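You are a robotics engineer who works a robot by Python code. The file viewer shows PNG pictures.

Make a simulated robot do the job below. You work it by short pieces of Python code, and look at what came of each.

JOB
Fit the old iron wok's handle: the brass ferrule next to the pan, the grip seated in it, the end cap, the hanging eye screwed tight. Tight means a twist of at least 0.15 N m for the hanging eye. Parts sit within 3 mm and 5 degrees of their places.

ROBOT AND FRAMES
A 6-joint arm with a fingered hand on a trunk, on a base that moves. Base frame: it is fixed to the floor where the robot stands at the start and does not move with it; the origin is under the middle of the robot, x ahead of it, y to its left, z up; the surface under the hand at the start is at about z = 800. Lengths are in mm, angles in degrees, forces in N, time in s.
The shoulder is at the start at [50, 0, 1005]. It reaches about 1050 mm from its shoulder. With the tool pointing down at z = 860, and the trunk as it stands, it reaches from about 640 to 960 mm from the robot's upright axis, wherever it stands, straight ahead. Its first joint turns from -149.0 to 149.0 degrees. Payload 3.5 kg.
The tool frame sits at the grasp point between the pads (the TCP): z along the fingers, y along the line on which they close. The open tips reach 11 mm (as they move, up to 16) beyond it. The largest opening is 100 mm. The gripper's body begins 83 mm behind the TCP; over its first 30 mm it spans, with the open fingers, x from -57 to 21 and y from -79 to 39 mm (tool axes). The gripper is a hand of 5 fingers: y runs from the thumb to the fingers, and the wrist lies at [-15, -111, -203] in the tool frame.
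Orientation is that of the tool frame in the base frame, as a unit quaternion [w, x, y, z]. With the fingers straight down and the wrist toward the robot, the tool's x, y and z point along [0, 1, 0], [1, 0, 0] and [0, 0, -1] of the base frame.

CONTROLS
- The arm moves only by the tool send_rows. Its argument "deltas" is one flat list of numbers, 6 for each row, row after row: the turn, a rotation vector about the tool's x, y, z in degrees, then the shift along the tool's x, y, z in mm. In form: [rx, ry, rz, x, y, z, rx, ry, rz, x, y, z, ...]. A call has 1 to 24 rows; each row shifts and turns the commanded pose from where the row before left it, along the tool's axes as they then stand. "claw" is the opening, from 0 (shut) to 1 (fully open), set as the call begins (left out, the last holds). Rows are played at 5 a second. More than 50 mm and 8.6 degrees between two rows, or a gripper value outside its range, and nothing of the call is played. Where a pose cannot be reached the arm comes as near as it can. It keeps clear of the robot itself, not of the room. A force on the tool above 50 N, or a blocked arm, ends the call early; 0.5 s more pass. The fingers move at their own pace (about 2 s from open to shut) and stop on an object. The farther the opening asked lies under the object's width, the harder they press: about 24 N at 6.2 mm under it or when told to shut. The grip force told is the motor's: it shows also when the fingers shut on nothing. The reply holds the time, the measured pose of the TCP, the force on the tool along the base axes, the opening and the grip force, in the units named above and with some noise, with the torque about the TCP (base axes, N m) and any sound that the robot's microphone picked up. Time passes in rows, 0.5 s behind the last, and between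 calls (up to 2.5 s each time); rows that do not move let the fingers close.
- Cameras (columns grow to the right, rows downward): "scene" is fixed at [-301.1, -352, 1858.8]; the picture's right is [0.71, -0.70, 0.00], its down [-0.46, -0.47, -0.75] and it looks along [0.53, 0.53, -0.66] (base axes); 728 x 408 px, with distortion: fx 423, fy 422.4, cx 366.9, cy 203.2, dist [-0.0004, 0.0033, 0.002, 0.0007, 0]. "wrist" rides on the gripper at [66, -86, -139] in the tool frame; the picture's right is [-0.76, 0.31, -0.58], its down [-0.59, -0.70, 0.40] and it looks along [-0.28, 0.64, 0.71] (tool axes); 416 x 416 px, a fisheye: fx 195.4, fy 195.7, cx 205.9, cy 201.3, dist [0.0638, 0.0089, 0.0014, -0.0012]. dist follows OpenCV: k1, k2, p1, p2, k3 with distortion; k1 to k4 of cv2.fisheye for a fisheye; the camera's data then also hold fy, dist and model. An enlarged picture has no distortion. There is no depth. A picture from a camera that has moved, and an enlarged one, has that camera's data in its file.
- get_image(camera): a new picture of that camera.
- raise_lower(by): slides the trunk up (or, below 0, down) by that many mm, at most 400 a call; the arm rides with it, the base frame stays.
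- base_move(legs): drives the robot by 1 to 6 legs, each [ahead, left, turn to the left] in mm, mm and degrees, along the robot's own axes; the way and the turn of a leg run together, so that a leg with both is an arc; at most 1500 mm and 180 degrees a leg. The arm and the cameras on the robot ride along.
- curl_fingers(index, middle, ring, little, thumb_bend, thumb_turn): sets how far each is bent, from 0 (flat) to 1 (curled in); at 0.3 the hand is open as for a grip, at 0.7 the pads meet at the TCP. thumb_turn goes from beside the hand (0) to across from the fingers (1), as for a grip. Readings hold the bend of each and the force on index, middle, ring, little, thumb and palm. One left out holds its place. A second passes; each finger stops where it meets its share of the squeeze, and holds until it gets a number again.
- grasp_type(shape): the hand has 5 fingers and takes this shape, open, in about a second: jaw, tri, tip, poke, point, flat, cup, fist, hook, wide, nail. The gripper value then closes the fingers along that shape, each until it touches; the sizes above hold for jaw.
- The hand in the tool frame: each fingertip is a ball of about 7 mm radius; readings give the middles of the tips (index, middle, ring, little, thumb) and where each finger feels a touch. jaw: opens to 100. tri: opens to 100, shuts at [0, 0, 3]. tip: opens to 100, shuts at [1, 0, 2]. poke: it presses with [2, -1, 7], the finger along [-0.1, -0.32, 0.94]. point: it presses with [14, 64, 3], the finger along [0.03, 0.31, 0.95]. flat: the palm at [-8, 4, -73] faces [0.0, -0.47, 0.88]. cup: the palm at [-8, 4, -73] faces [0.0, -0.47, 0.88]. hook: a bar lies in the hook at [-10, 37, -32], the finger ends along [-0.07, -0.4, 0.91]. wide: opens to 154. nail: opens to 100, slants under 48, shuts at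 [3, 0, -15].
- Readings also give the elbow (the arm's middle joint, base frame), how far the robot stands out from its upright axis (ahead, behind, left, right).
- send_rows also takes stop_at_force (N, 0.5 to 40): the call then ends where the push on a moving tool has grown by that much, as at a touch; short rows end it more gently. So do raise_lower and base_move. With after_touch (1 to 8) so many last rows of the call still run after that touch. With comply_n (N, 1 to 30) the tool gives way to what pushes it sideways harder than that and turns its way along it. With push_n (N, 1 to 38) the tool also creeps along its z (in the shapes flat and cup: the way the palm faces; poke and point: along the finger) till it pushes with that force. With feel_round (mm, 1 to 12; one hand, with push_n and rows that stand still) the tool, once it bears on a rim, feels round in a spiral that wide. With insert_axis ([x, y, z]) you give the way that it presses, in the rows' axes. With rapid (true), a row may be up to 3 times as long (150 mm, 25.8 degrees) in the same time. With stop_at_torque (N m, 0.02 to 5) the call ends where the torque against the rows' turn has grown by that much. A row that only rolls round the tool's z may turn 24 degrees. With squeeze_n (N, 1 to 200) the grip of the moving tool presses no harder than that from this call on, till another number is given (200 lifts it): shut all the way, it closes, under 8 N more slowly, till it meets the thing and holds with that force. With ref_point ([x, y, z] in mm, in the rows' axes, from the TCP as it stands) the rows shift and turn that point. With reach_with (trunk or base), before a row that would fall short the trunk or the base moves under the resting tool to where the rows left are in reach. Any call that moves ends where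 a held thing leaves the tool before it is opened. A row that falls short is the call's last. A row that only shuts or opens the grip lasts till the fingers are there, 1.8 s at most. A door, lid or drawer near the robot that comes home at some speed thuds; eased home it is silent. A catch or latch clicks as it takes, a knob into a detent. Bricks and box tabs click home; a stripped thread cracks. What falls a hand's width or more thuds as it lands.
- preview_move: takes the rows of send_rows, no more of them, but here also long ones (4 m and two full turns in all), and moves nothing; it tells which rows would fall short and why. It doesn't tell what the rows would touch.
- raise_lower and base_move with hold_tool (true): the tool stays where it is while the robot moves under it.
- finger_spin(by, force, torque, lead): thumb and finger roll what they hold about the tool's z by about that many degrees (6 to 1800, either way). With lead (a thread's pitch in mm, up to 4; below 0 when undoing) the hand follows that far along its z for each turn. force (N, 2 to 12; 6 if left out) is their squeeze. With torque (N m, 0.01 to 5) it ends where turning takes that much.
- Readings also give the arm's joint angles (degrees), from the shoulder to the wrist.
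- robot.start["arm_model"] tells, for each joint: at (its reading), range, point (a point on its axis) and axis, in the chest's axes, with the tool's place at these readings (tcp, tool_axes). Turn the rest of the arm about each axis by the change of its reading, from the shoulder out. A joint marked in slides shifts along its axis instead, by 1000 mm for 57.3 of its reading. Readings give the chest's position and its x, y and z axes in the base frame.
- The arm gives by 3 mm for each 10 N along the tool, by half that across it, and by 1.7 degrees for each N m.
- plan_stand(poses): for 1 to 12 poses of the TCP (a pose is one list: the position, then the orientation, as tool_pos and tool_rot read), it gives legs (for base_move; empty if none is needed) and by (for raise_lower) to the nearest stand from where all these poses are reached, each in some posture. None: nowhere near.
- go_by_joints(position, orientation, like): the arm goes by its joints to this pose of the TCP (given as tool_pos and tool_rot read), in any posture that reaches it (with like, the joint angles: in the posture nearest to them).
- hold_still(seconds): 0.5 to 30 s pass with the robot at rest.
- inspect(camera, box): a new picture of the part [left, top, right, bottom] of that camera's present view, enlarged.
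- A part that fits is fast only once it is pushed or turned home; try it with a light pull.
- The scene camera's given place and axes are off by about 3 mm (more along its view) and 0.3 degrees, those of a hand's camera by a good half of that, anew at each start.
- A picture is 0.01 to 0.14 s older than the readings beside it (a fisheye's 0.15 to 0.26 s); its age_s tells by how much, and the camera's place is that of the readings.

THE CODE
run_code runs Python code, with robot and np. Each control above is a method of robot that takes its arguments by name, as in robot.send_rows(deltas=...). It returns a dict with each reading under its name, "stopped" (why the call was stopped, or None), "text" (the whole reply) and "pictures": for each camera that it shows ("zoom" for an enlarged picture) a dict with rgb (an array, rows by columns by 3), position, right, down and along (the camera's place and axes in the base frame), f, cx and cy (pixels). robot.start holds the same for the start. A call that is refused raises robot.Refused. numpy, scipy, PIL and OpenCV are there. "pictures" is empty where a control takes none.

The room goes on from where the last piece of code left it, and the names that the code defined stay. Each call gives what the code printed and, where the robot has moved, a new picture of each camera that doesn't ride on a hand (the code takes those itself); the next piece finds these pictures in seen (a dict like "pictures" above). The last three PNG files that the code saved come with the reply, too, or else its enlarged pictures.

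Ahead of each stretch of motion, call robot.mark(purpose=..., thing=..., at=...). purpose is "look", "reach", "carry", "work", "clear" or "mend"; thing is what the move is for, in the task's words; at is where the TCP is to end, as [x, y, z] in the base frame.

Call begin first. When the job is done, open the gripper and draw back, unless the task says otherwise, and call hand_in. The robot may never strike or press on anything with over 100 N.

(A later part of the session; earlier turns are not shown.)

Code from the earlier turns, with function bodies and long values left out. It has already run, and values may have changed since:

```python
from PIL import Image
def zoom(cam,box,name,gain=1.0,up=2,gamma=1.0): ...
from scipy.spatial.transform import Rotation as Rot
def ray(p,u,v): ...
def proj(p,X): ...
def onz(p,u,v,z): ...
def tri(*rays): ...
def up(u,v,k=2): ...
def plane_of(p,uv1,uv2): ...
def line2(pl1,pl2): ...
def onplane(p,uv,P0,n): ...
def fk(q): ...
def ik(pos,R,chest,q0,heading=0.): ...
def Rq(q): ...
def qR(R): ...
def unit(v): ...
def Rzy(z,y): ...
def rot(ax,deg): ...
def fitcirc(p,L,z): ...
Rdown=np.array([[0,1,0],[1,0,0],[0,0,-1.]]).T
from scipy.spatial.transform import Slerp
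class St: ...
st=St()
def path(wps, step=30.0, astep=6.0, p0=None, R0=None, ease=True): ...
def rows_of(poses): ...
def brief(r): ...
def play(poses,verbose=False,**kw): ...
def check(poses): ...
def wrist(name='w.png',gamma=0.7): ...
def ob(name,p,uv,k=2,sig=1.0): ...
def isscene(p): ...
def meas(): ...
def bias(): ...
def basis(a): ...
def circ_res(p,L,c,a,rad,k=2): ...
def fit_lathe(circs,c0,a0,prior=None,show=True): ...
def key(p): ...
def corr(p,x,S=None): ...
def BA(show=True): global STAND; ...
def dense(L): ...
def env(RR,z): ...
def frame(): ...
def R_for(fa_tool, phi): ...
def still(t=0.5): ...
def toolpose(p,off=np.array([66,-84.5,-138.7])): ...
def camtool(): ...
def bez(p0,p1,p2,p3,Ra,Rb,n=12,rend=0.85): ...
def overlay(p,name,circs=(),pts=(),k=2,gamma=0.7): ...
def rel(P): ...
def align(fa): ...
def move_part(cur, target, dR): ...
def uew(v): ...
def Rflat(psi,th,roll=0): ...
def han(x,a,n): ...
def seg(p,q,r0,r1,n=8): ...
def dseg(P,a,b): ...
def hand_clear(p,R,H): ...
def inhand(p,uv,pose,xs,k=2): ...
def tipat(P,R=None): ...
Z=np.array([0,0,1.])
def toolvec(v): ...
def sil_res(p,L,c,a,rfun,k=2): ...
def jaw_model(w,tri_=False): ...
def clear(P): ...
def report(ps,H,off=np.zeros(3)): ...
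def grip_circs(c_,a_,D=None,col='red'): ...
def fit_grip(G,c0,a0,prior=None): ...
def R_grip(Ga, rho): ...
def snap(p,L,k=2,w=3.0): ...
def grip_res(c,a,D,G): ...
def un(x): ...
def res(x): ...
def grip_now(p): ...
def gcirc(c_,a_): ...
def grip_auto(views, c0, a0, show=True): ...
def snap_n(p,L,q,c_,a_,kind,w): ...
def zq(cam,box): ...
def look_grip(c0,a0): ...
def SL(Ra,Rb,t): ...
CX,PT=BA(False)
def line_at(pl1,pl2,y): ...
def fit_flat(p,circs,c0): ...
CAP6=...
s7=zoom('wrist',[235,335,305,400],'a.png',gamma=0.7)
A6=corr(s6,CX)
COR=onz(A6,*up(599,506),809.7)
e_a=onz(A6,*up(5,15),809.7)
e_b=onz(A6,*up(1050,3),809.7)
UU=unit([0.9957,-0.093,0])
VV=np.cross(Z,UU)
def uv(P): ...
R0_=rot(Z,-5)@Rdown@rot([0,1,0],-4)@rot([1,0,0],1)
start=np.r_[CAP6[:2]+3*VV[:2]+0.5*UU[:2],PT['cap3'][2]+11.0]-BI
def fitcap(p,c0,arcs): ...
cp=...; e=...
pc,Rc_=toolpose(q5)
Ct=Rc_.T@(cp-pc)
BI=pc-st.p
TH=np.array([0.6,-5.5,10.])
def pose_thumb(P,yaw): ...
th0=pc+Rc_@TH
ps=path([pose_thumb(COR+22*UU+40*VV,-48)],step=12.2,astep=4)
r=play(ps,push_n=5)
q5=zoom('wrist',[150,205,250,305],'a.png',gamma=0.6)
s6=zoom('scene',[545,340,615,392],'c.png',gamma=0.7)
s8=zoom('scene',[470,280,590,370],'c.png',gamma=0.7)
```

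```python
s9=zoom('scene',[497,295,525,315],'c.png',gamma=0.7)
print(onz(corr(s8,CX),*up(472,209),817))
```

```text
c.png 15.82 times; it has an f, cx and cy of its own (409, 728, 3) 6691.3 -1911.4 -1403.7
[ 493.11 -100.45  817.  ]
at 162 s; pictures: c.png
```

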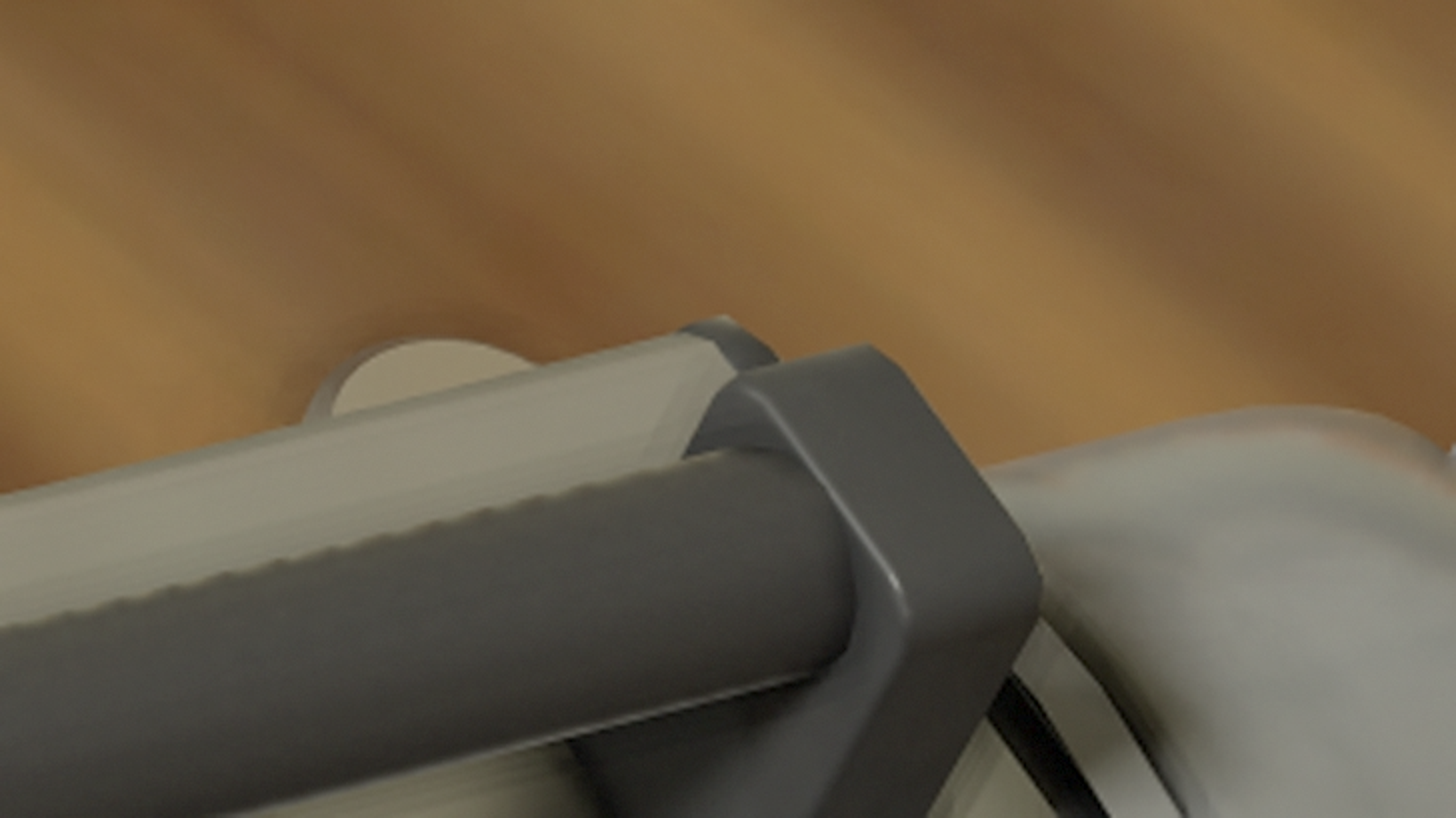

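```python
CAP7,e=fit_flat(s9,[([(332,414),(350,377),(390,348),(440,339),(490,346),(535,365)],0,12.9),([(303,421),(325,382)],2.1,15)],np.array([485,-110,PT['cap3'][2]]));print(CAP7,uv(CAP7),e)
st.p,st.R=meas();pc,Rc_=camtool();BI=pc-st.p;print('bias',BI)
Rv=rot(Z,-3)@Rdown@rot([1,0,0],1.5)
behind=np.r_[(CAP7-Rv@np.array([-27,-5,0]))[:2],823.5]
robot.mark(purpose='mend',thing='end cap',at=[float(v) for v in behind])
ps=path(bez(st.p,st.p+[0,10,34],behind+[0,-25,38],behind+6*Z,st.R,Rv,n=16),step=22,astep=6)
check(ps);print(np.array([p for p,R in ps]).round(0)[-6:])
r=play(ps+[ps[-1]],claw=0.15);print(r['fingertips'])
q5=zoom('wrist',[150,205,250,305],'a.png',gamma=0.6);s6=zoom('scene',[475,285,535,330],'c.png',gamma=0.7)
pc,Rc_=toolpose(q5);print(Rc_.T@(CAP7-pc),[pc+Rc_@np.array(r['fingertips'][i])-CAP7 for i in (0,1,4)])
```

```text
[ 484.08 -110.3   817.89] [ 33.14 258.53] 0.6113774651561882
bias [-0.16 -0.09  1.08]
16 rows; qmin [  9.56  82.54   0.     4.22 -18.99 -50.88 -11.05] qmax [ 24.93  84.81   0.     6.83   6.43 -47.38  27.12] ok True
[[ 483. -150.  848.]
 [ 485. -129.  846.]
 [ 488. -111.  843.]
 [ 489.  -97.  838.]
 [ 490.  -88.  833.]
 [ 490.  -84.  830.]]
t 165.6 stop None pos [490.7, -83.3, 828.2] F [0.3, -0.2, 0.1] T [0.0, 0.04, 0.02] w 14.0 ff [0.0, 0.0, 0.1, 0.0, 0.1, 0.1] q [9.4, 82.5, 0.0, 4.2, 4.6, -47.5, -8.6]
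  err [ 0.21  0.29 -1.3 ] [-0.35  0.45 -0.24]
[[9.4, 14.5, 3.8], [-8.3, 14.8, 2.9], [-24.2, -16.6, -41.3], [-32.8, -14.9, -48.8], [-0.5, -15.0, 3.4]]
a.png 3.74 times; it has an f, cx and cy of its own (416, 416, 3) 731.7 233.1 -13.9
c.png 9.07 times; it has an f, cx and cy of its own (409, 728, 3) 3837.2 -886.4 -740.6
[-26.24  -3.6   10.55] [array([20.34, 34.57,  5.89]), array([19.64, 16.88,  6.92]), array([-9.65, 26.4 ,  7.3 ])]
at 166 s; pictures: scene, a.png, c.png
```

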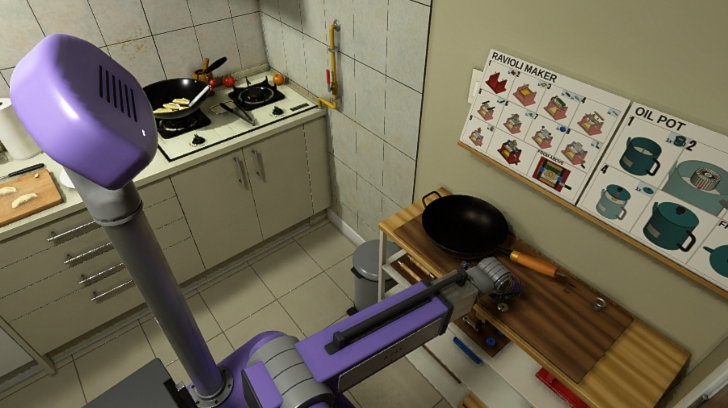

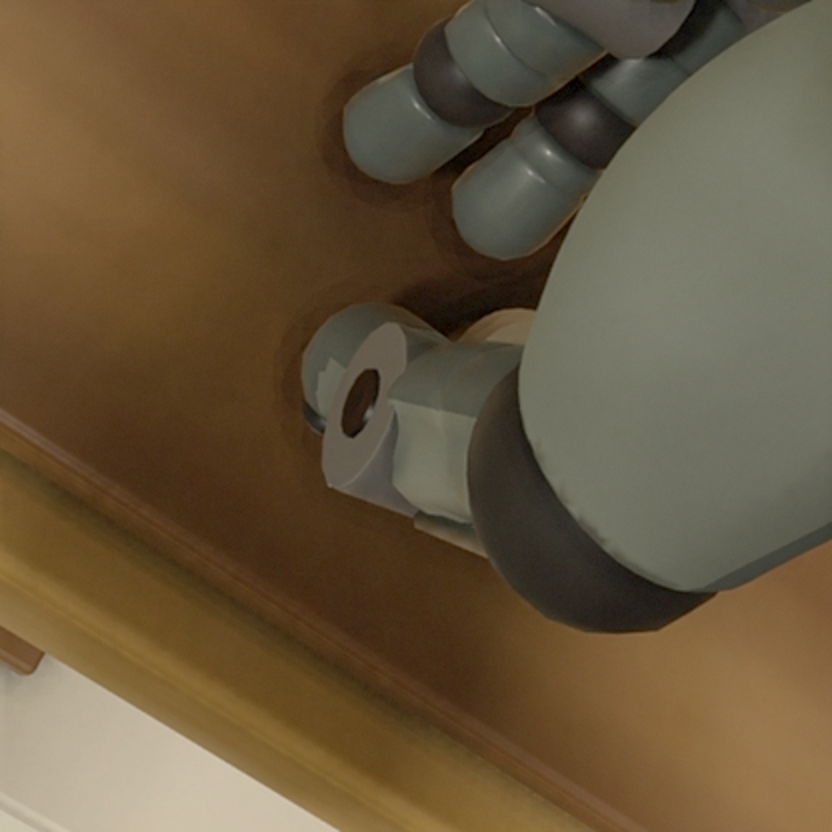

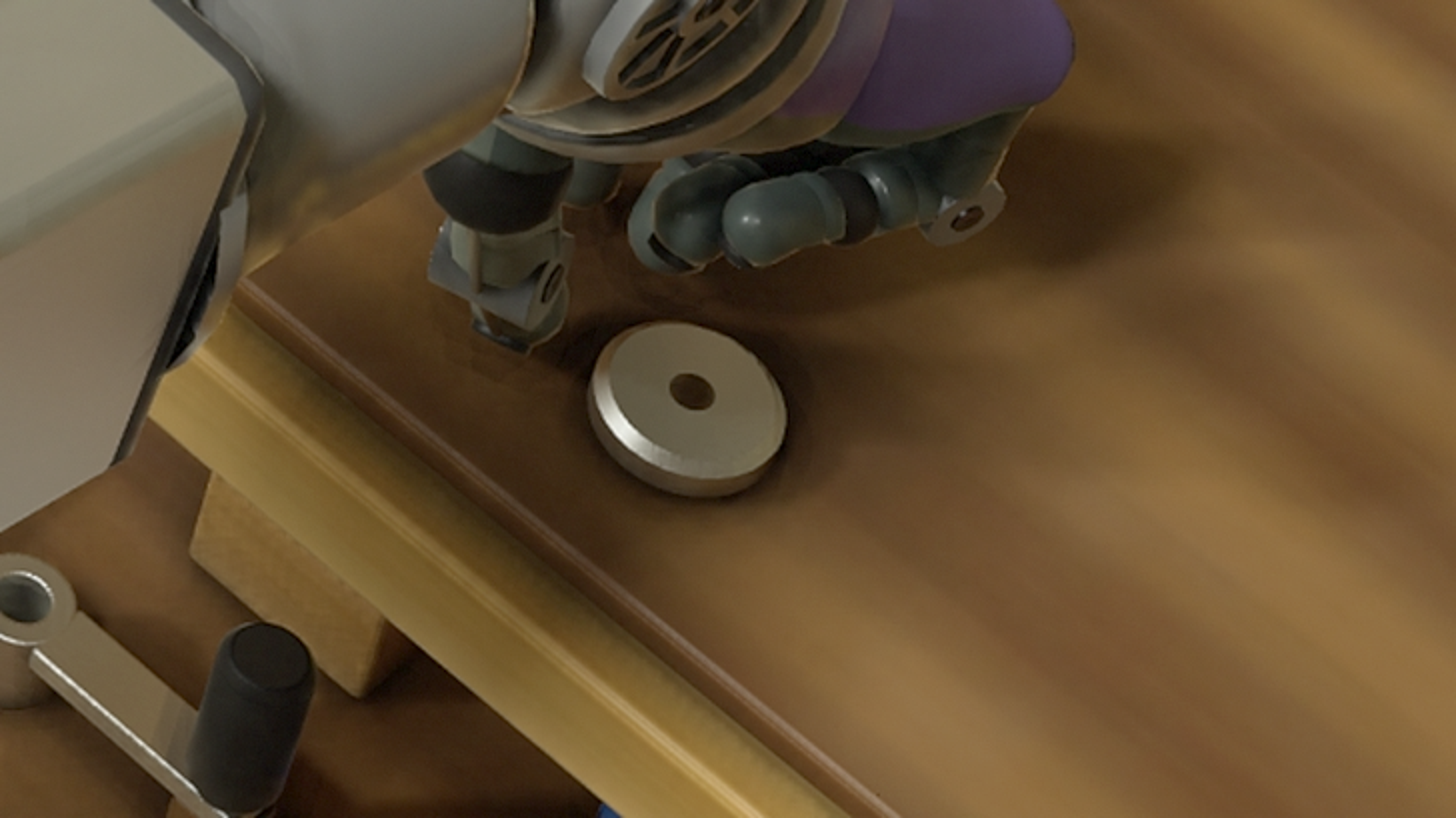

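```python
import inspect as _i
print(st.p, np.round(st.R,3))
print(CAP7, COR, UU, VV, uv(CAP7))
```

```text
[490.49 -83.59 829.5 ] [[ 0.05  1.   -0.03]
 [ 1.   -0.05  0.  ]
 [-0.   -0.03 -1.  ]]
[ 484.08 -110.3   817.89] [ 427.04 -364.63  809.7 ] [ 1.   -0.09  0.  ] [ 0.09  1.   -0.  ] [ 33.14 258.53]
at 166 s; pictures: none, as the robot has not moved
```

```python
p=robot.get_image(camera='scene')['pictures']['scene']
Image.fromarray(p['rgb']).resize((1456,816),Image.BICUBIC).save('s.png')
pw=wrist('w.png')
q=corr(p,CX)
print(proj(q,COR),proj(q,CAP7))
c=proj(q,(COR+CAP7)/2)[0]
pz=zoom('scene',[int(c[0]-70),int(c[1]-50),int(c[0]+70),int(c[1]+50)],'z.png',gamma=0.8)
print(st.r['text'])
```

```text
[[577.18 381.99]] [[502.72 306.22]]
z.png 4.09 times; it has an f, cx and cy of its own (409, 728, 3) 1729.6 -329.9 -357.6
time: 165.6
tool_pos: [490.7, -83.3, 828.2]
tool_rot: [-0.01, 0.727, 0.687, -0.014]
wrist_force: [0.3, -0.2, 0.1]
torque: [0.0, 0.04, 0.02]
grip_width: 14.0
finger_force: 0.1
shape: tri
bend: [0.63, 0.64, 0.94, 0.96, 0.65, 1.0]
finger forces: [0.0, 0.0, 0.1, 0.0, 0.1, 0.1]
fingertips: [[9.4, 14.5, 3.8], [-8.3, 14.8, 2.9], [-24.2, -16.6, -41.3], [-32.8, -14.9, -48.8], [-0.5, -15.0, 3.4]]
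joint angles: [9.4, 82.5, 0.0, 4.2, 4.6, -47.5, -8.6]
elbow: [288.1, -72.6, 1048.1]
joints allow a turn about the tool's z of: [140.0, -130.0]
trunk travel left (down, up): [-602.0, 108.0]
robot x, y, heading: [-203.7, 0.2, -0.3]
stands out: [749.0, 313.0, 310.0, 310.0]
chest position: [-206.3, 1.4, 1106.6]
chest axes: [[1.0, -0.0034, -0.0007], [0.0034, 1.0, -0.0004], [0.0007, 0.0004, 1.0]]
at 166 s; pictures: s.png, w.png, z.png
```

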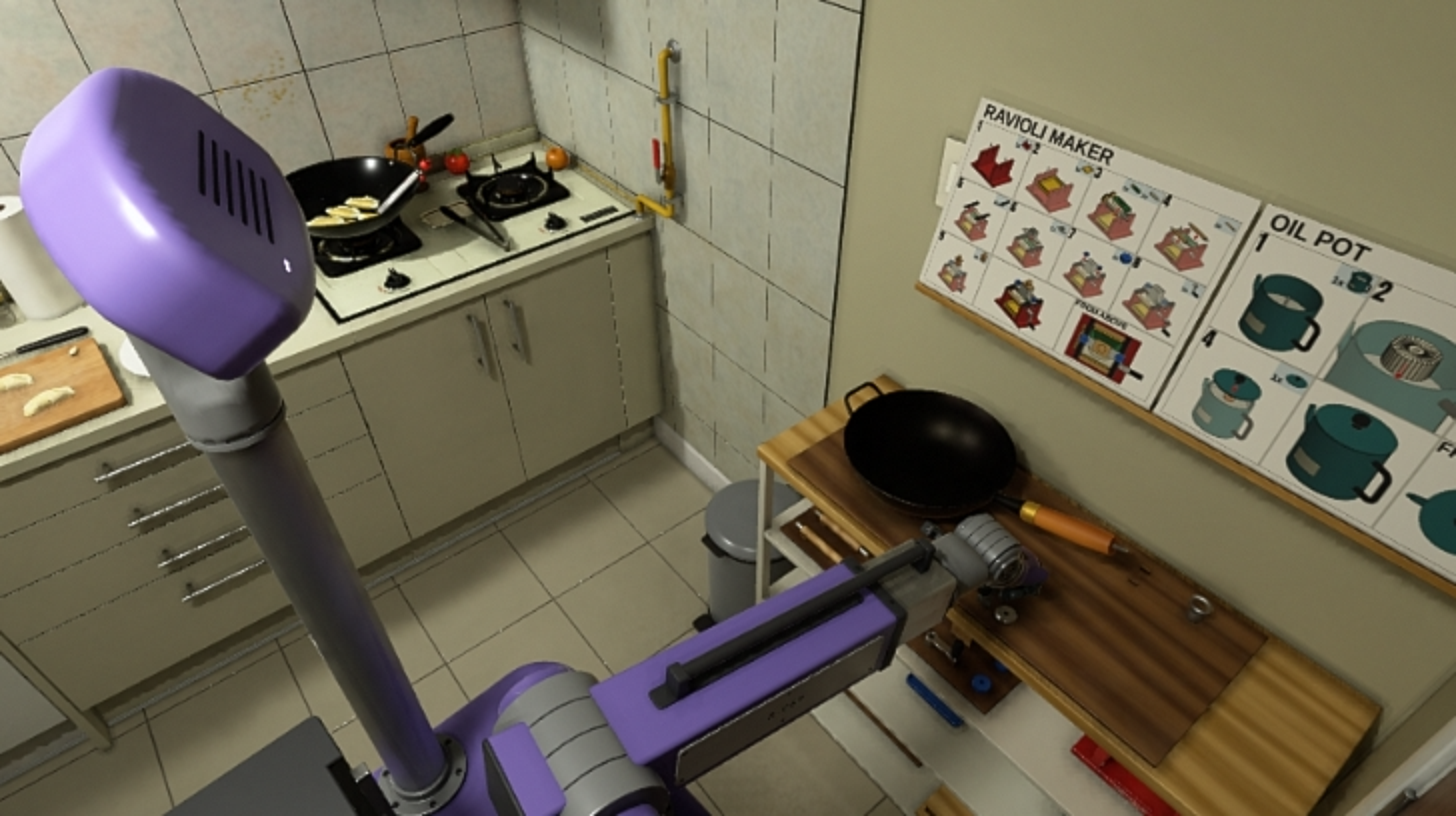

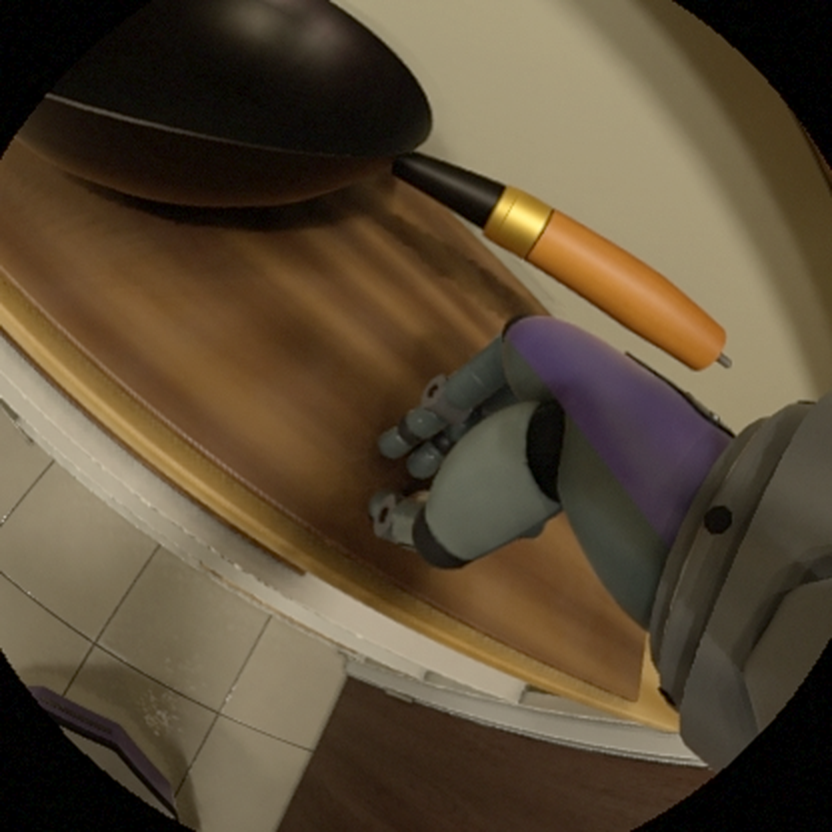

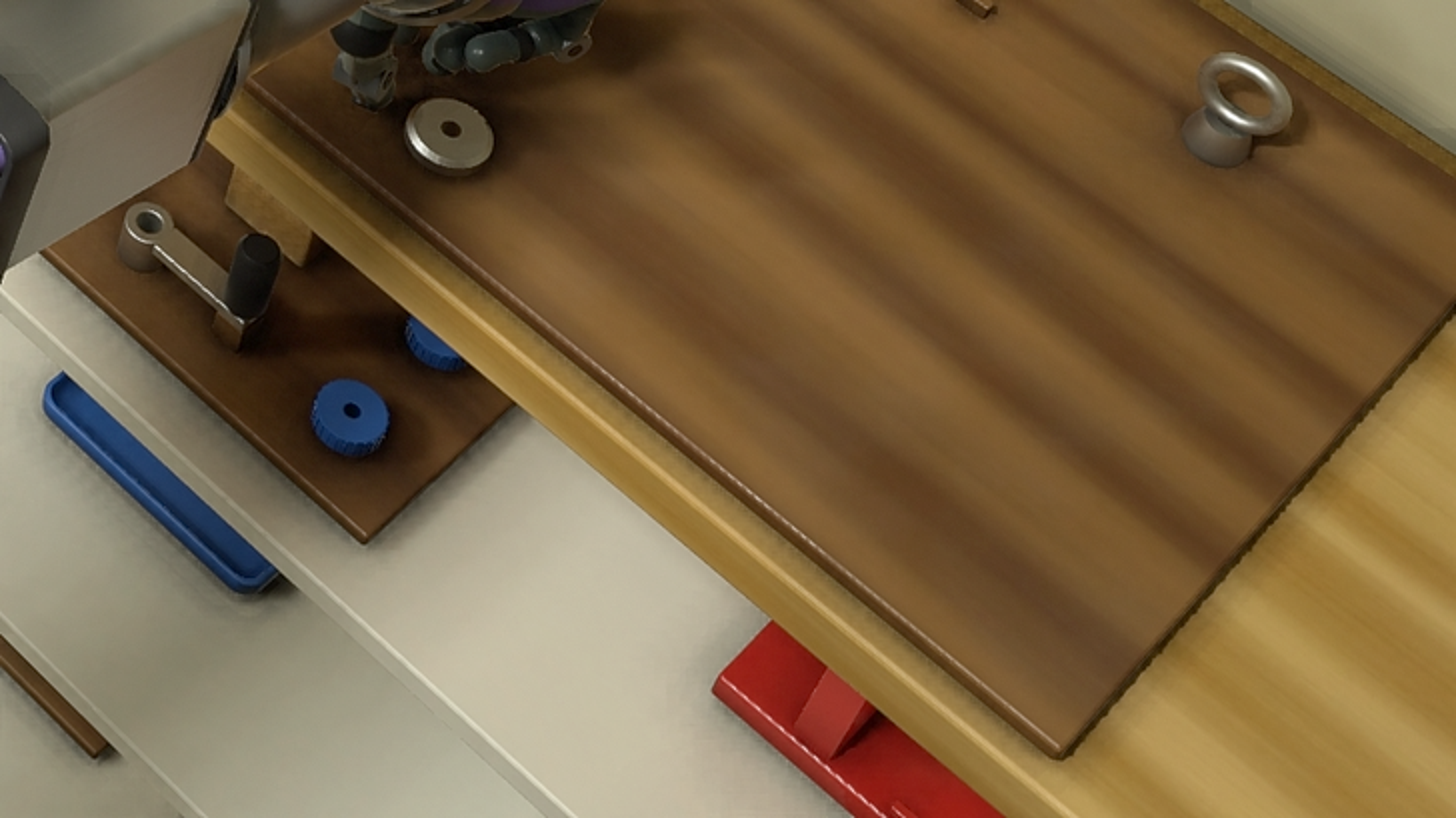

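```python
Rv=st.R.copy()
offc=Rv@np.array([-19.2,-4.5,0]);offc[2]=0
def UVp(u,v,z): 
    P=COR+u*UU+v*VV;return np.array([P[0],P[1],z])
zc=824.6
p1=st.p.copy();p1[2]=zc
p2=UVp(32,248,zc)-offc
p3=UVp(13,40,zc)-offc
ps=path([(p1,Rv)],step=3,ease=False)+path([(p2,Rv)],step=5,p0=p1,R0=Rv,ease=False)+path([(p3,Rv)],step=16,p0=p2,R0=Rv)
print(len(ps),p2,p3)
Q=check(ps)
robot.mark(purpose='carry',thing='end cap (slide it to the corner of the board, where the fingers get beside it)',at=[float(x) for x in p3])
r=play(ps)
pw=wrist('w.png')
q=corr(seen['scene'],CX);c=proj(q,UVp(13,30,815))[0]
pz=zoom('scene',[int(c[0]-60),408-68,int(c[0]+60),408],'z.png',gamma=0.8)
```

```text
23 [ 487.46 -101.74  824.6 ] [ 449.2  -307.07  824.6 ]
23 rows; qmin [  9.59  82.03   0.     4.23   5.45 -52.7  -37.82] qmax [ 32.16  82.61   0.     6.69  21.03 -46.88  -9.33] ok True
t 171.2 stop None pos [450.1, -306.7, 823.4] F [0.0, 0.1, 0.6] T [-0.02, 0.04, 0.0] w 16.2 ff [0.0, 0.1, 0.0, 0.0, 0.1, 0.1] q [32.1, 82.7, 0.0, 6.6, 20.3, -52.6, -37.2]
  err [ 0.9   0.37 -1.2 ] [-0.35  0.45 -0.24]
z.png 6.00 times; it has an f, cx and cy of its own (409, 728, 3) 2540.0 -845.7 -818.0
at 171 s; pictures: scene, w.png, z.png
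```

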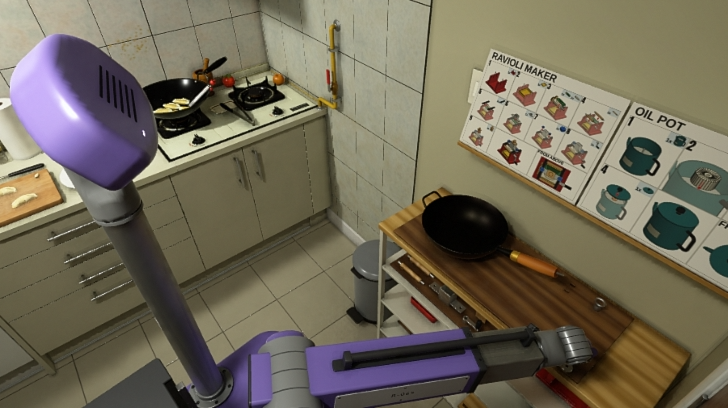

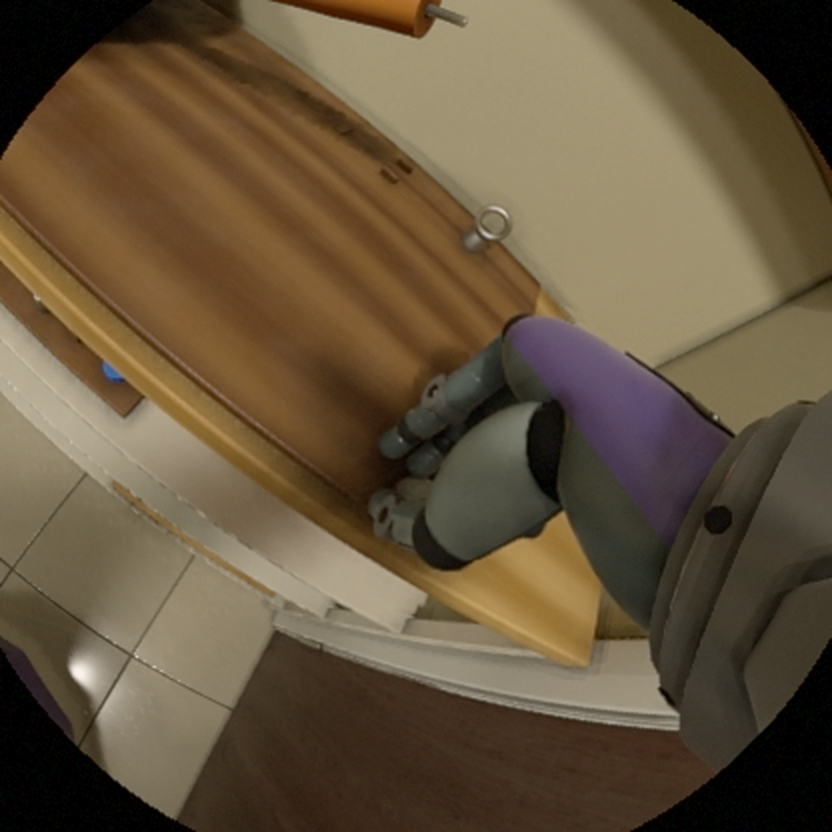

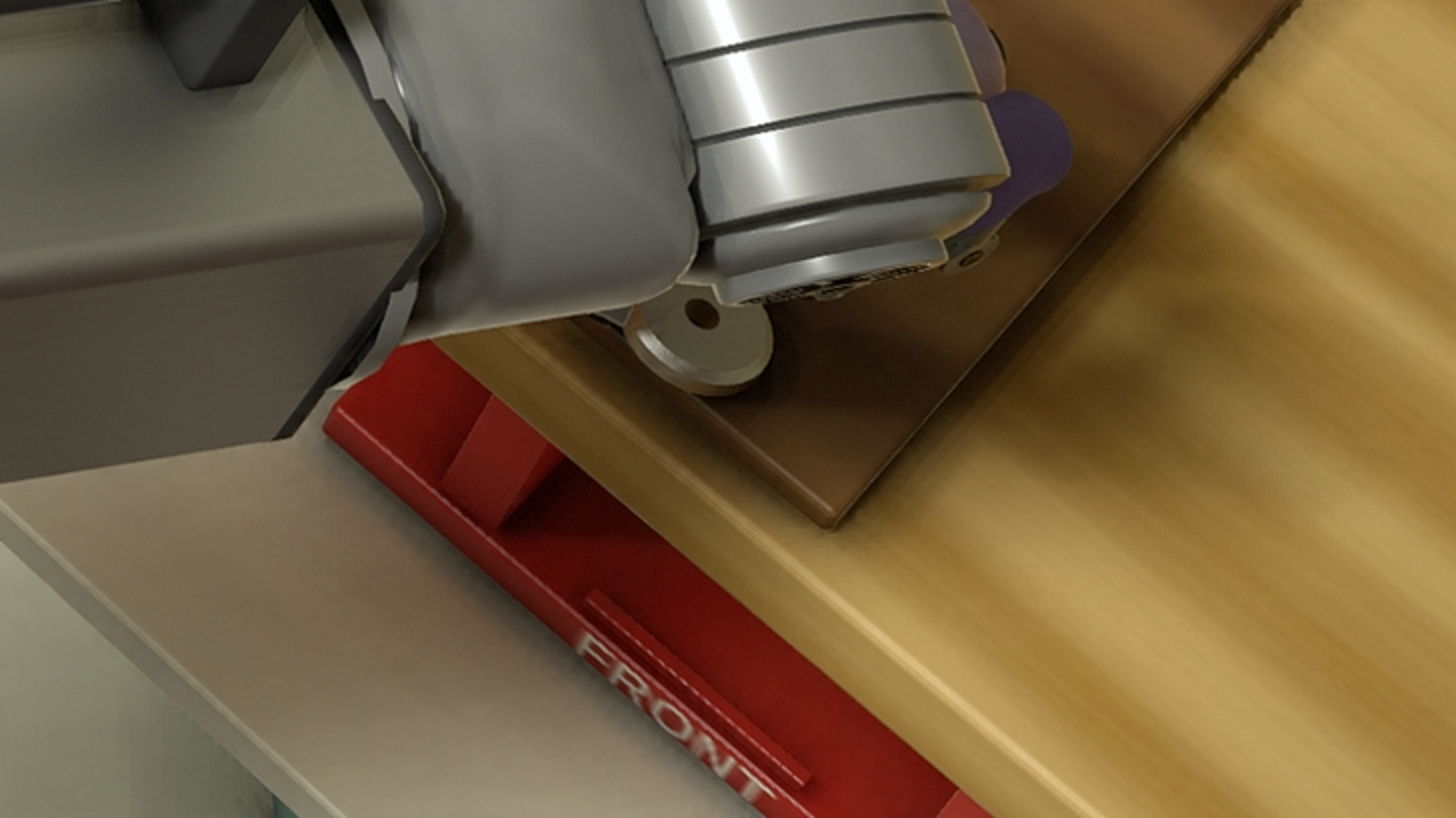

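```python
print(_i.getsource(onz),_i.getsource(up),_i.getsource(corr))
qz=corr(pz,CX)
Ph=onz(qz,*up(702.5,313.5),817.7) if len(_i.signature(onz).parameters)==4 else onz(qz,up(702.5,313.5),817.7)
print(Ph,uv(Ph))
from PIL import ImageDraw
im=Image.fromarray(((pz['rgb']/255.)**0.7*255).astype(np.uint8)).crop((270,120,470,290)).resize((1200,1020),Image.BICUBIC)
d=ImageDraw.Draw(im)
def dot(P,col):
    for x,y in proj(qz,np.atleast_2d(P)):
        X,Y=(x+0.5-270)*6-0.5,(y+0.5-120)*6-0.5;d.ellipse([X-1.5,Y-1.5,X+1.5,Y+1.5],fill=col)
t=np.linspace(0,2*np.pi,61);C=np.stack([np.cos(t),np.sin(t),0*t],1)
dot(Ph+12.9*C,'red');dot(Ph+15*C-2.1*Z,'lime');dot(Ph+15*C-7.5*Z,'cyan');dot(Ph+3.55*C,'red')
for s in np.arange(0,70,2.): dot(COR+s*UU,'yellow');dot(COR+s*VV,'yellow')
im.save('o.png')
print(camtool(),meas()[0])
```

```text
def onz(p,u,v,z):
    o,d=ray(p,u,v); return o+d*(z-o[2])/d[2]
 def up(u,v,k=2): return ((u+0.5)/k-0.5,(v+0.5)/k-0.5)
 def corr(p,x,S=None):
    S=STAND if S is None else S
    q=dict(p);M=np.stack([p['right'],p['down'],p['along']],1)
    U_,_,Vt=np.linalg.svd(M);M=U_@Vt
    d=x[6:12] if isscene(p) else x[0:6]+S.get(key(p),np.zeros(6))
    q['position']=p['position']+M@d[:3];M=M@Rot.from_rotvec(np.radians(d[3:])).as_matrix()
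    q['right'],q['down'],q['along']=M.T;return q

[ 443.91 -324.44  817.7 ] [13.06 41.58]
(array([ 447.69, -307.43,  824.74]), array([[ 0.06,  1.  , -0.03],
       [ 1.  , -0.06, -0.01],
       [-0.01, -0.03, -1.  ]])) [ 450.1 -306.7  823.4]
at 171 s; pictures: o.png
```

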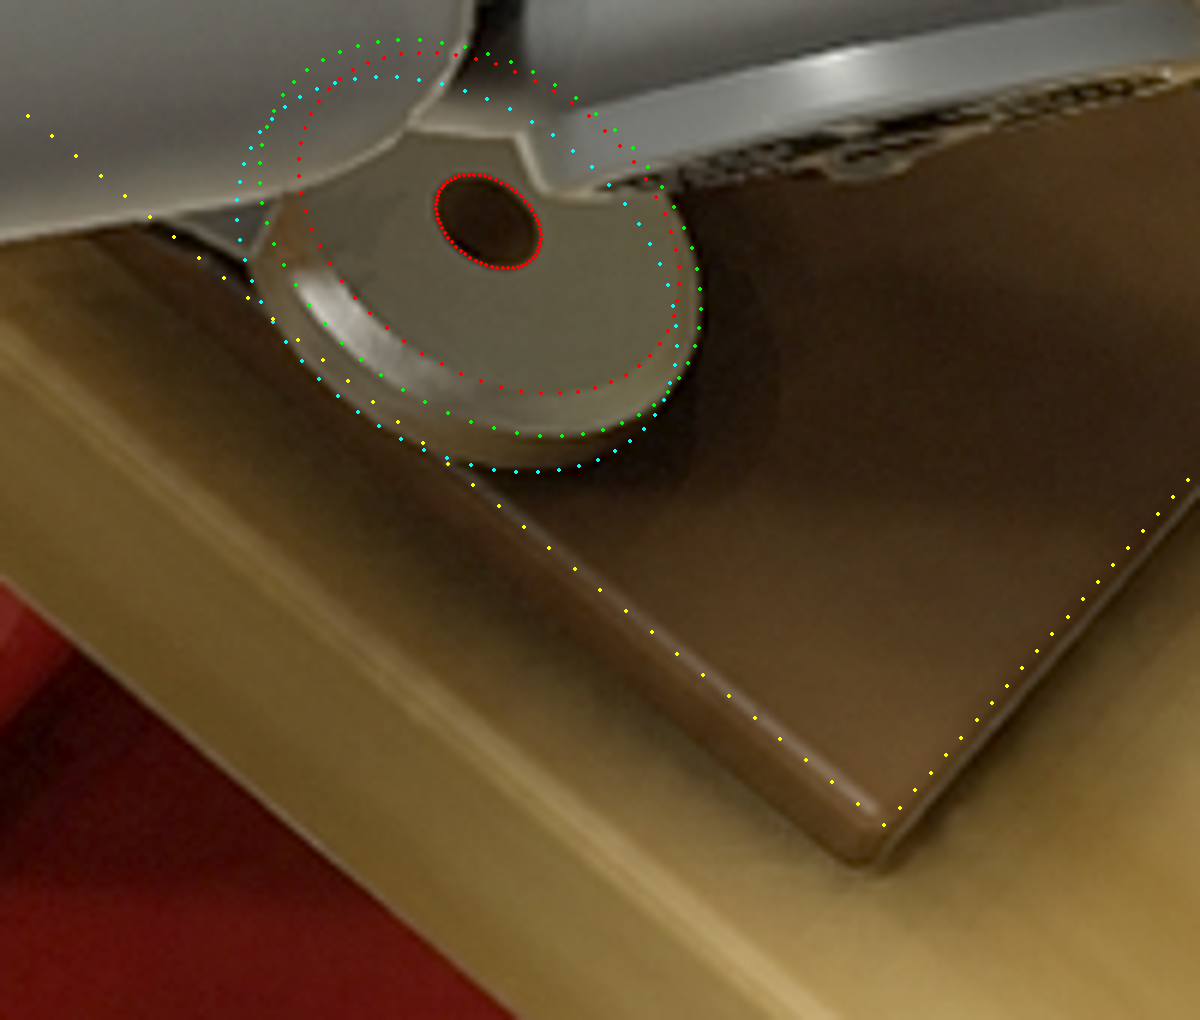

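```python
d=(7.2-13.06)*UU+(5.8-41.58)*VV;d[2]=0
p4=st.p+d
ps=path([(p4,Rv)],step=7)
ps+=[ps[-1]]
print(len(ps))
robot.mark(purpose='carry',thing='end cap (slide it to the corner of the board, where the fingers get beside it)',at=[float(x) for x in p4])
r=play(ps)
pw=wrist('w.png')
q=corr(seen['scene'],CX);c=proj(q,UVp(13,30,815))[0]
pz=zoom('scene',[int(c[0]-60),408-68,int(c[0]+60),408],'z.png',gamma=0.8)
```

```text
8
t 173.0 stop None pos [441.2, -340.7, 822.7] F [-0.2, -0.2, 0.5] T [-0.03, 0.01, 0.02] w 14.1 ff [0.1, 0.4, 0.0, 0.0, 0.3, 0.1] q [35.3, 82.8, 0.0, 7.3, 22.1, -53.9, -40.9]
  err [ 1.16  1.45 -1.9 ] [-0.36  0.29 -0.16]
z.png 6.00 times; it has an f, cx and cy of its own (409, 728, 3) 2540.0 -845.7 -818.0
at 173 s; pictures: scene, w.png, z.png
```

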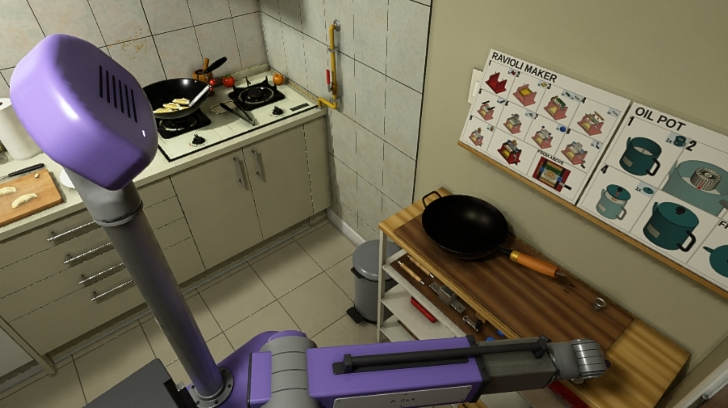

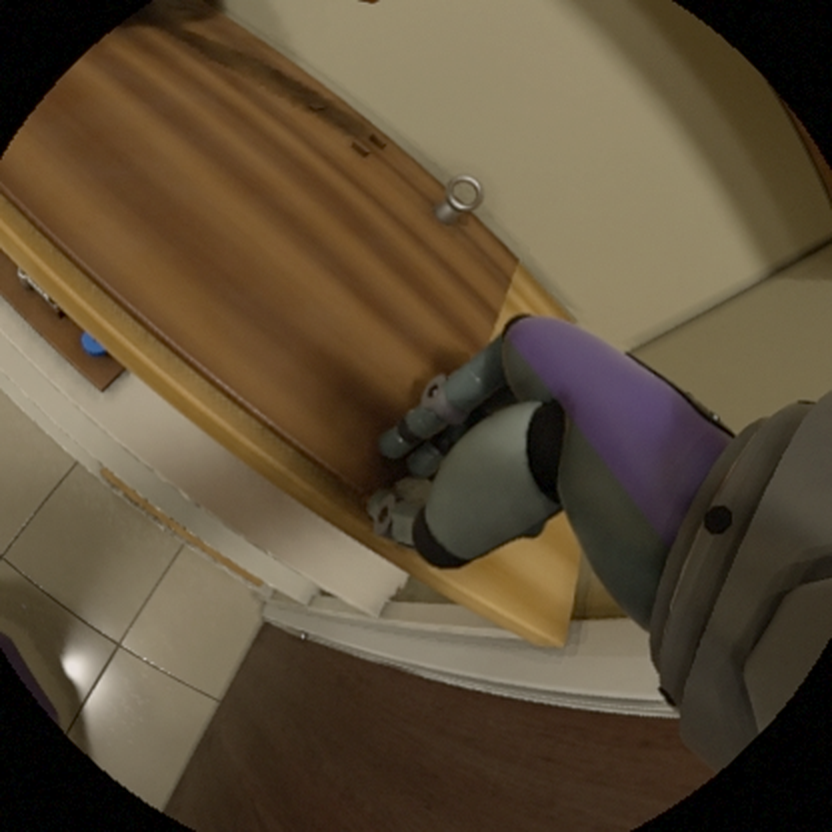

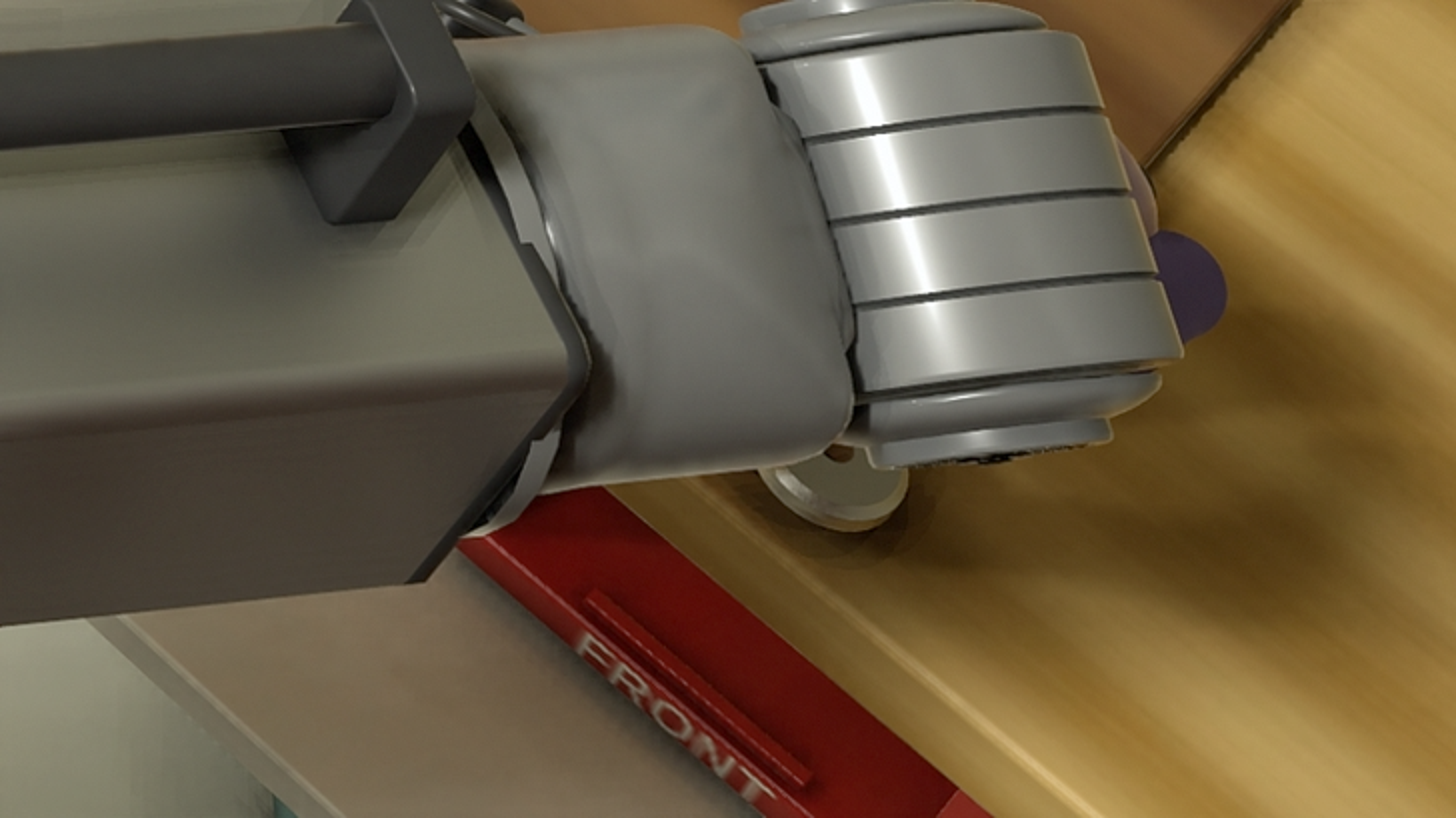

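```python
qz=corr(pz,CX)
def capov(qz,pz,Ph,box,name='o.png',k=8):
    im=Image.fromarray(((pz['rgb']/255.)**0.7*255).astype(np.uint8)).crop(box);im=im.resize((im.width*k,im.height*k),Image.BICUBIC)
    d=ImageDraw.Draw(im)
    def dot(P,col):
        for x,y in proj(qz,np.atleast_2d(P)):
            X,Y=(x+0.5-box[0])*k-0.5,(y+0.5-box[1])*k-0.5;d.ellipse([X-1.5,Y-1.5,X+1.5,Y+1.5],fill=col)
    t=np.linspace(0,2*np.pi,61);C=np.stack([np.cos(t),np.sin(t),0*t],1)
    dot(Ph+12.9*C,'red');dot(Ph+15*C-2.1*Z,'lime');dot(Ph+15*C-7.3*Z,'cyan');dot(Ph+3.55*C,'red')
    for s in np.arange(0,70,2.): dot(COR+s*UU,'yellow');dot(COR+s*VV,'yellow')
    im.save(name)
Ph=onz(qz,*up(838,447),817.7);print(Ph,uv(Ph))
capov(qz,pz,Ph,(350,190,490,300))
print(camtool(),meas()[0],st.p)
```

```text
[ 436.11 -358.39  817.7 ] [8.46 7.05]
(array([ 439.03, -341.21,  824.46]), array([[ 0.06,  1.  , -0.03],
       [ 1.  , -0.06, -0.01],
       [-0.01, -0.03, -1.  ]])) [ 441.2 -340.7  822.7] [ 440.04 -342.15  824.6 ]
at 173 s; pictures: o.png
```

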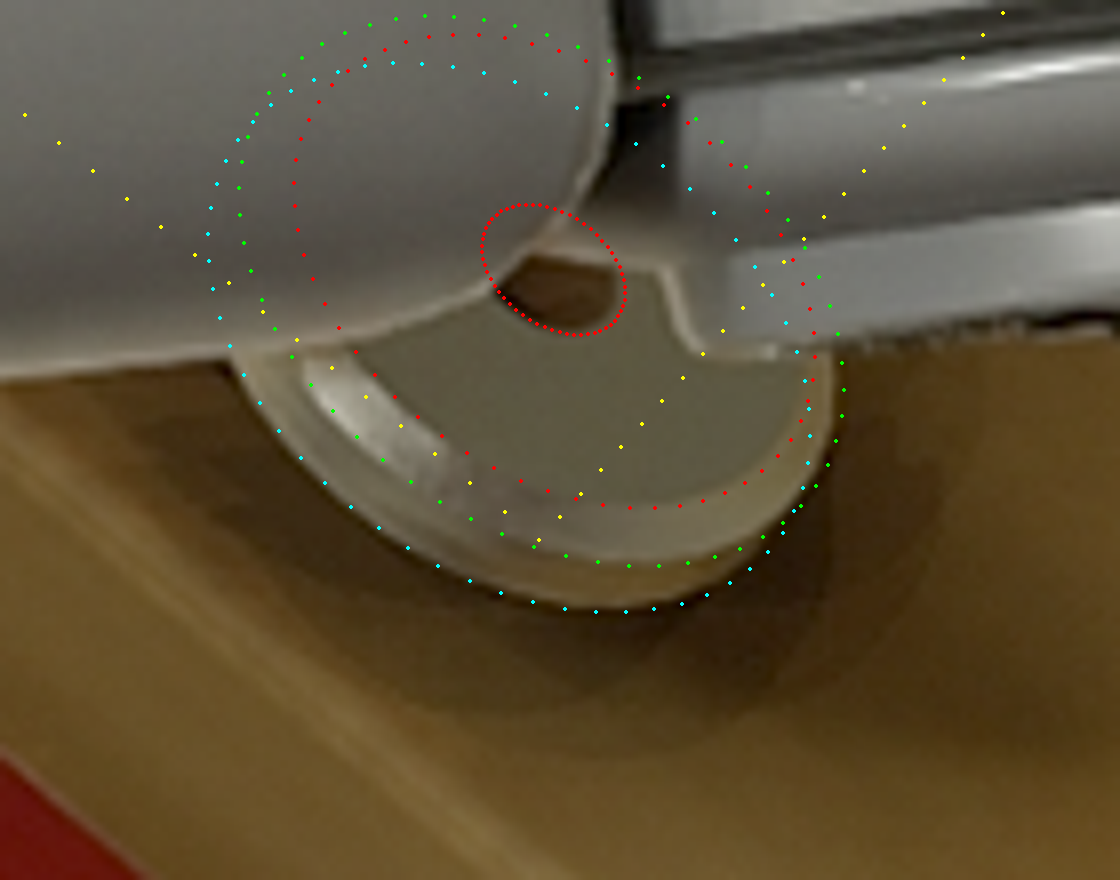

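```python
d=-1.2*UU-2.3*VV;d[2]=0
p5=st.p+d
robot.mark(purpose='carry',thing='end cap (slide it to the corner of the board, where the fingers get beside it)',at=[float(x) for x in p5])
Rc=rot(Z,-54+3)@Rv
print(np.round(Rc,3), Rc[:,1]@UU,Rc[:,1]@VV)
CG=UVp(7,4.3,0)
bias=np.array([1.0,-0.9,0.1])   # commanded minus camera-derived pose here
pg=CG-Rc@np.array([0,-2.5,0]);pg[2]=831;pg+=bias
pa=p5+np.array([0,0,9.])
ps=bez(p5,p5+np.array([0,1.5,14.]),pg+np.array([0,3,4.]),pg,Rv,Rc,n=10,rend=1.0)
# hold the turn back for the first two rows, till the tips are over the cap's top
sl=Slerp([0,1],Rot.from_matrix([Rv,Rc]));tt=[0,0.02,0.1,0.23,0.38,0.54,0.7,0.84,0.95,1]
ps=[(p,sl(t).as_matrix()) for (p,_),t in zip(ps,tt)];ps+=[ps[-1]]*2
Q=check(ps);print(Q[-1])
for p,R in ps: print(p.round(1))
```

```text
[[ 0.81  0.59 -0.01]
 [ 0.59 -0.81  0.02]
 [-0.   -0.03 -1.  ]] 0.6602477408953771 -0.7505915587187473
12 rows; qmin [ 28.74  83.14   0.     6.25 -18.16 -54.52 -41.63] qmax [ 35.72  83.59   0.     7.25  22.85 -48.1   32.2 ] ok True
[ 28.74  83.29   0.     6.65 -18.16 -51.86  32.2 ]
[ 438.6 -344.4  828.3]
[ 438.4 -345.5  831. ]
[ 438.3 -347.3  832.9]
[ 438.  -349.7  834.1]
[ 437.8 -352.4  834.6]
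[ 437.5 -355.3  834.6]
[ 437.3 -358.1  834.1]
[ 437.1 -360.6  833.3]
[ 436.9 -362.6  832.3]
[ 436.9 -363.9  831.1]
[ 436.9 -363.9  831.1]
[ 436.9 -363.9  831.1]
at 173 s; pictures: none, as the robot has not moved
```

```python
r=play([(p5,Rv)])
pg[2]=828.5
ps=bez(p5,p5+np.array([0,1.5,15.]),pg+np.array([0,1,8.]),pg,Rv,Rc,n=10,rend=1.0)
ps=[(p,sl(t).as_matrix()) for (p,_),t in zip(ps,tt)];ps+=[ps[-1]]*2
robot.mark(purpose='reach',thing='end cap',at=[float(x) for x in pg])
r=play(ps,verbose=True,claw=0.44)
pw=wrist('w.png')
pzw=zoom('wrist',[150,180,270,300],'zw.png',gamma=0.7)
q=corr(seen['scene'],CX)
pz=zoom('scene',[int(c[0]-60),408-68,int(c[0]+60),408],'z.png',gamma=0.8)
print(camtool(),st.p)
```

```text
t 173.6 stop None pos [437.9, -344.3, 823.3] F [1.1, -0.3, -0.5] T [-0.03, 0.0, 0.02] w 14.1 ff [0.0, 0.2, 0.1, 0.0, 0.1, 0.0] q [35.6, 82.8, 0.0, 7.3, 22.3, -54.0, -41.3]
  err [-0.73  0.03 -1.3 ] [-0.44  0.38 -0.23]
time: 176.1
tool_pos: [436.9, -363.5, 828.0]
tool_rot: [-0.011, 0.951, 0.309, -0.009]
wrist_force: [0.7, -0.2, -0.1]
mean force: [-0.21, -0.37, 0.16]
torque: [0.02, 0.02, -0.01]
grip_width: 44.8
finger_force: 0.0
shape: tri
bend: [0.52, 0.52, 0.94, 0.96, 0.51, 1.0]
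finger forces: [0.0, 0.1, 0.1, 0.1, 0.0, 0.1]
fingertips: [[8.8, 28.3, 4.7], [-9.3, 29.0, 4.1], [-24.2, -16.6, -41.3], [-32.8, -14.9, -48.8], [-0.6, -29.9, 2.8]]
joint angles: [28.6, 83.1, 0.0, 6.8, -18.7, -52.0, 32.6]
elbow: [276.1, -238.4, 1045.0]
joints allow a turn about the tool's z of: [110.0, -160.0]
trunk travel left (down, up): [-602.0, 108.0]
robot x, y, heading: [-203.7, 0.2, -0.3]
stands out: [687.0, 313.0, 310.0, 422.0]
chest position: [-204.7, 0.6, 1105.9]
chest axes: [[1.0, -0.0034, -0.0007], [0.0034, 1.0, 0.0001], [0.0007, -0.0001, 1.0]]
  err [ 0.02  0.42 -0.5 ] [-0.33  0.49  0.01]
zw.png 3.14 times; it has an f, cx and cy of its own (416, 416, 3) 613.4 192.9 70.9
z.png 6.00 times; it has an f, cx and cy of its own (409, 728, 3) 2540.0 -845.7 -818.0
(array([ 436.39, -361.93,  828.55]), array([[ 0.81,  0.59, -0.02],
       [ 0.59, -0.81,  0.02],
       [-0.01, -0.03, -1.  ]])) [ 436.88 -363.92  828.5 ]
at 176 s; pictures: scene, w.png, zw.png, z.png
```

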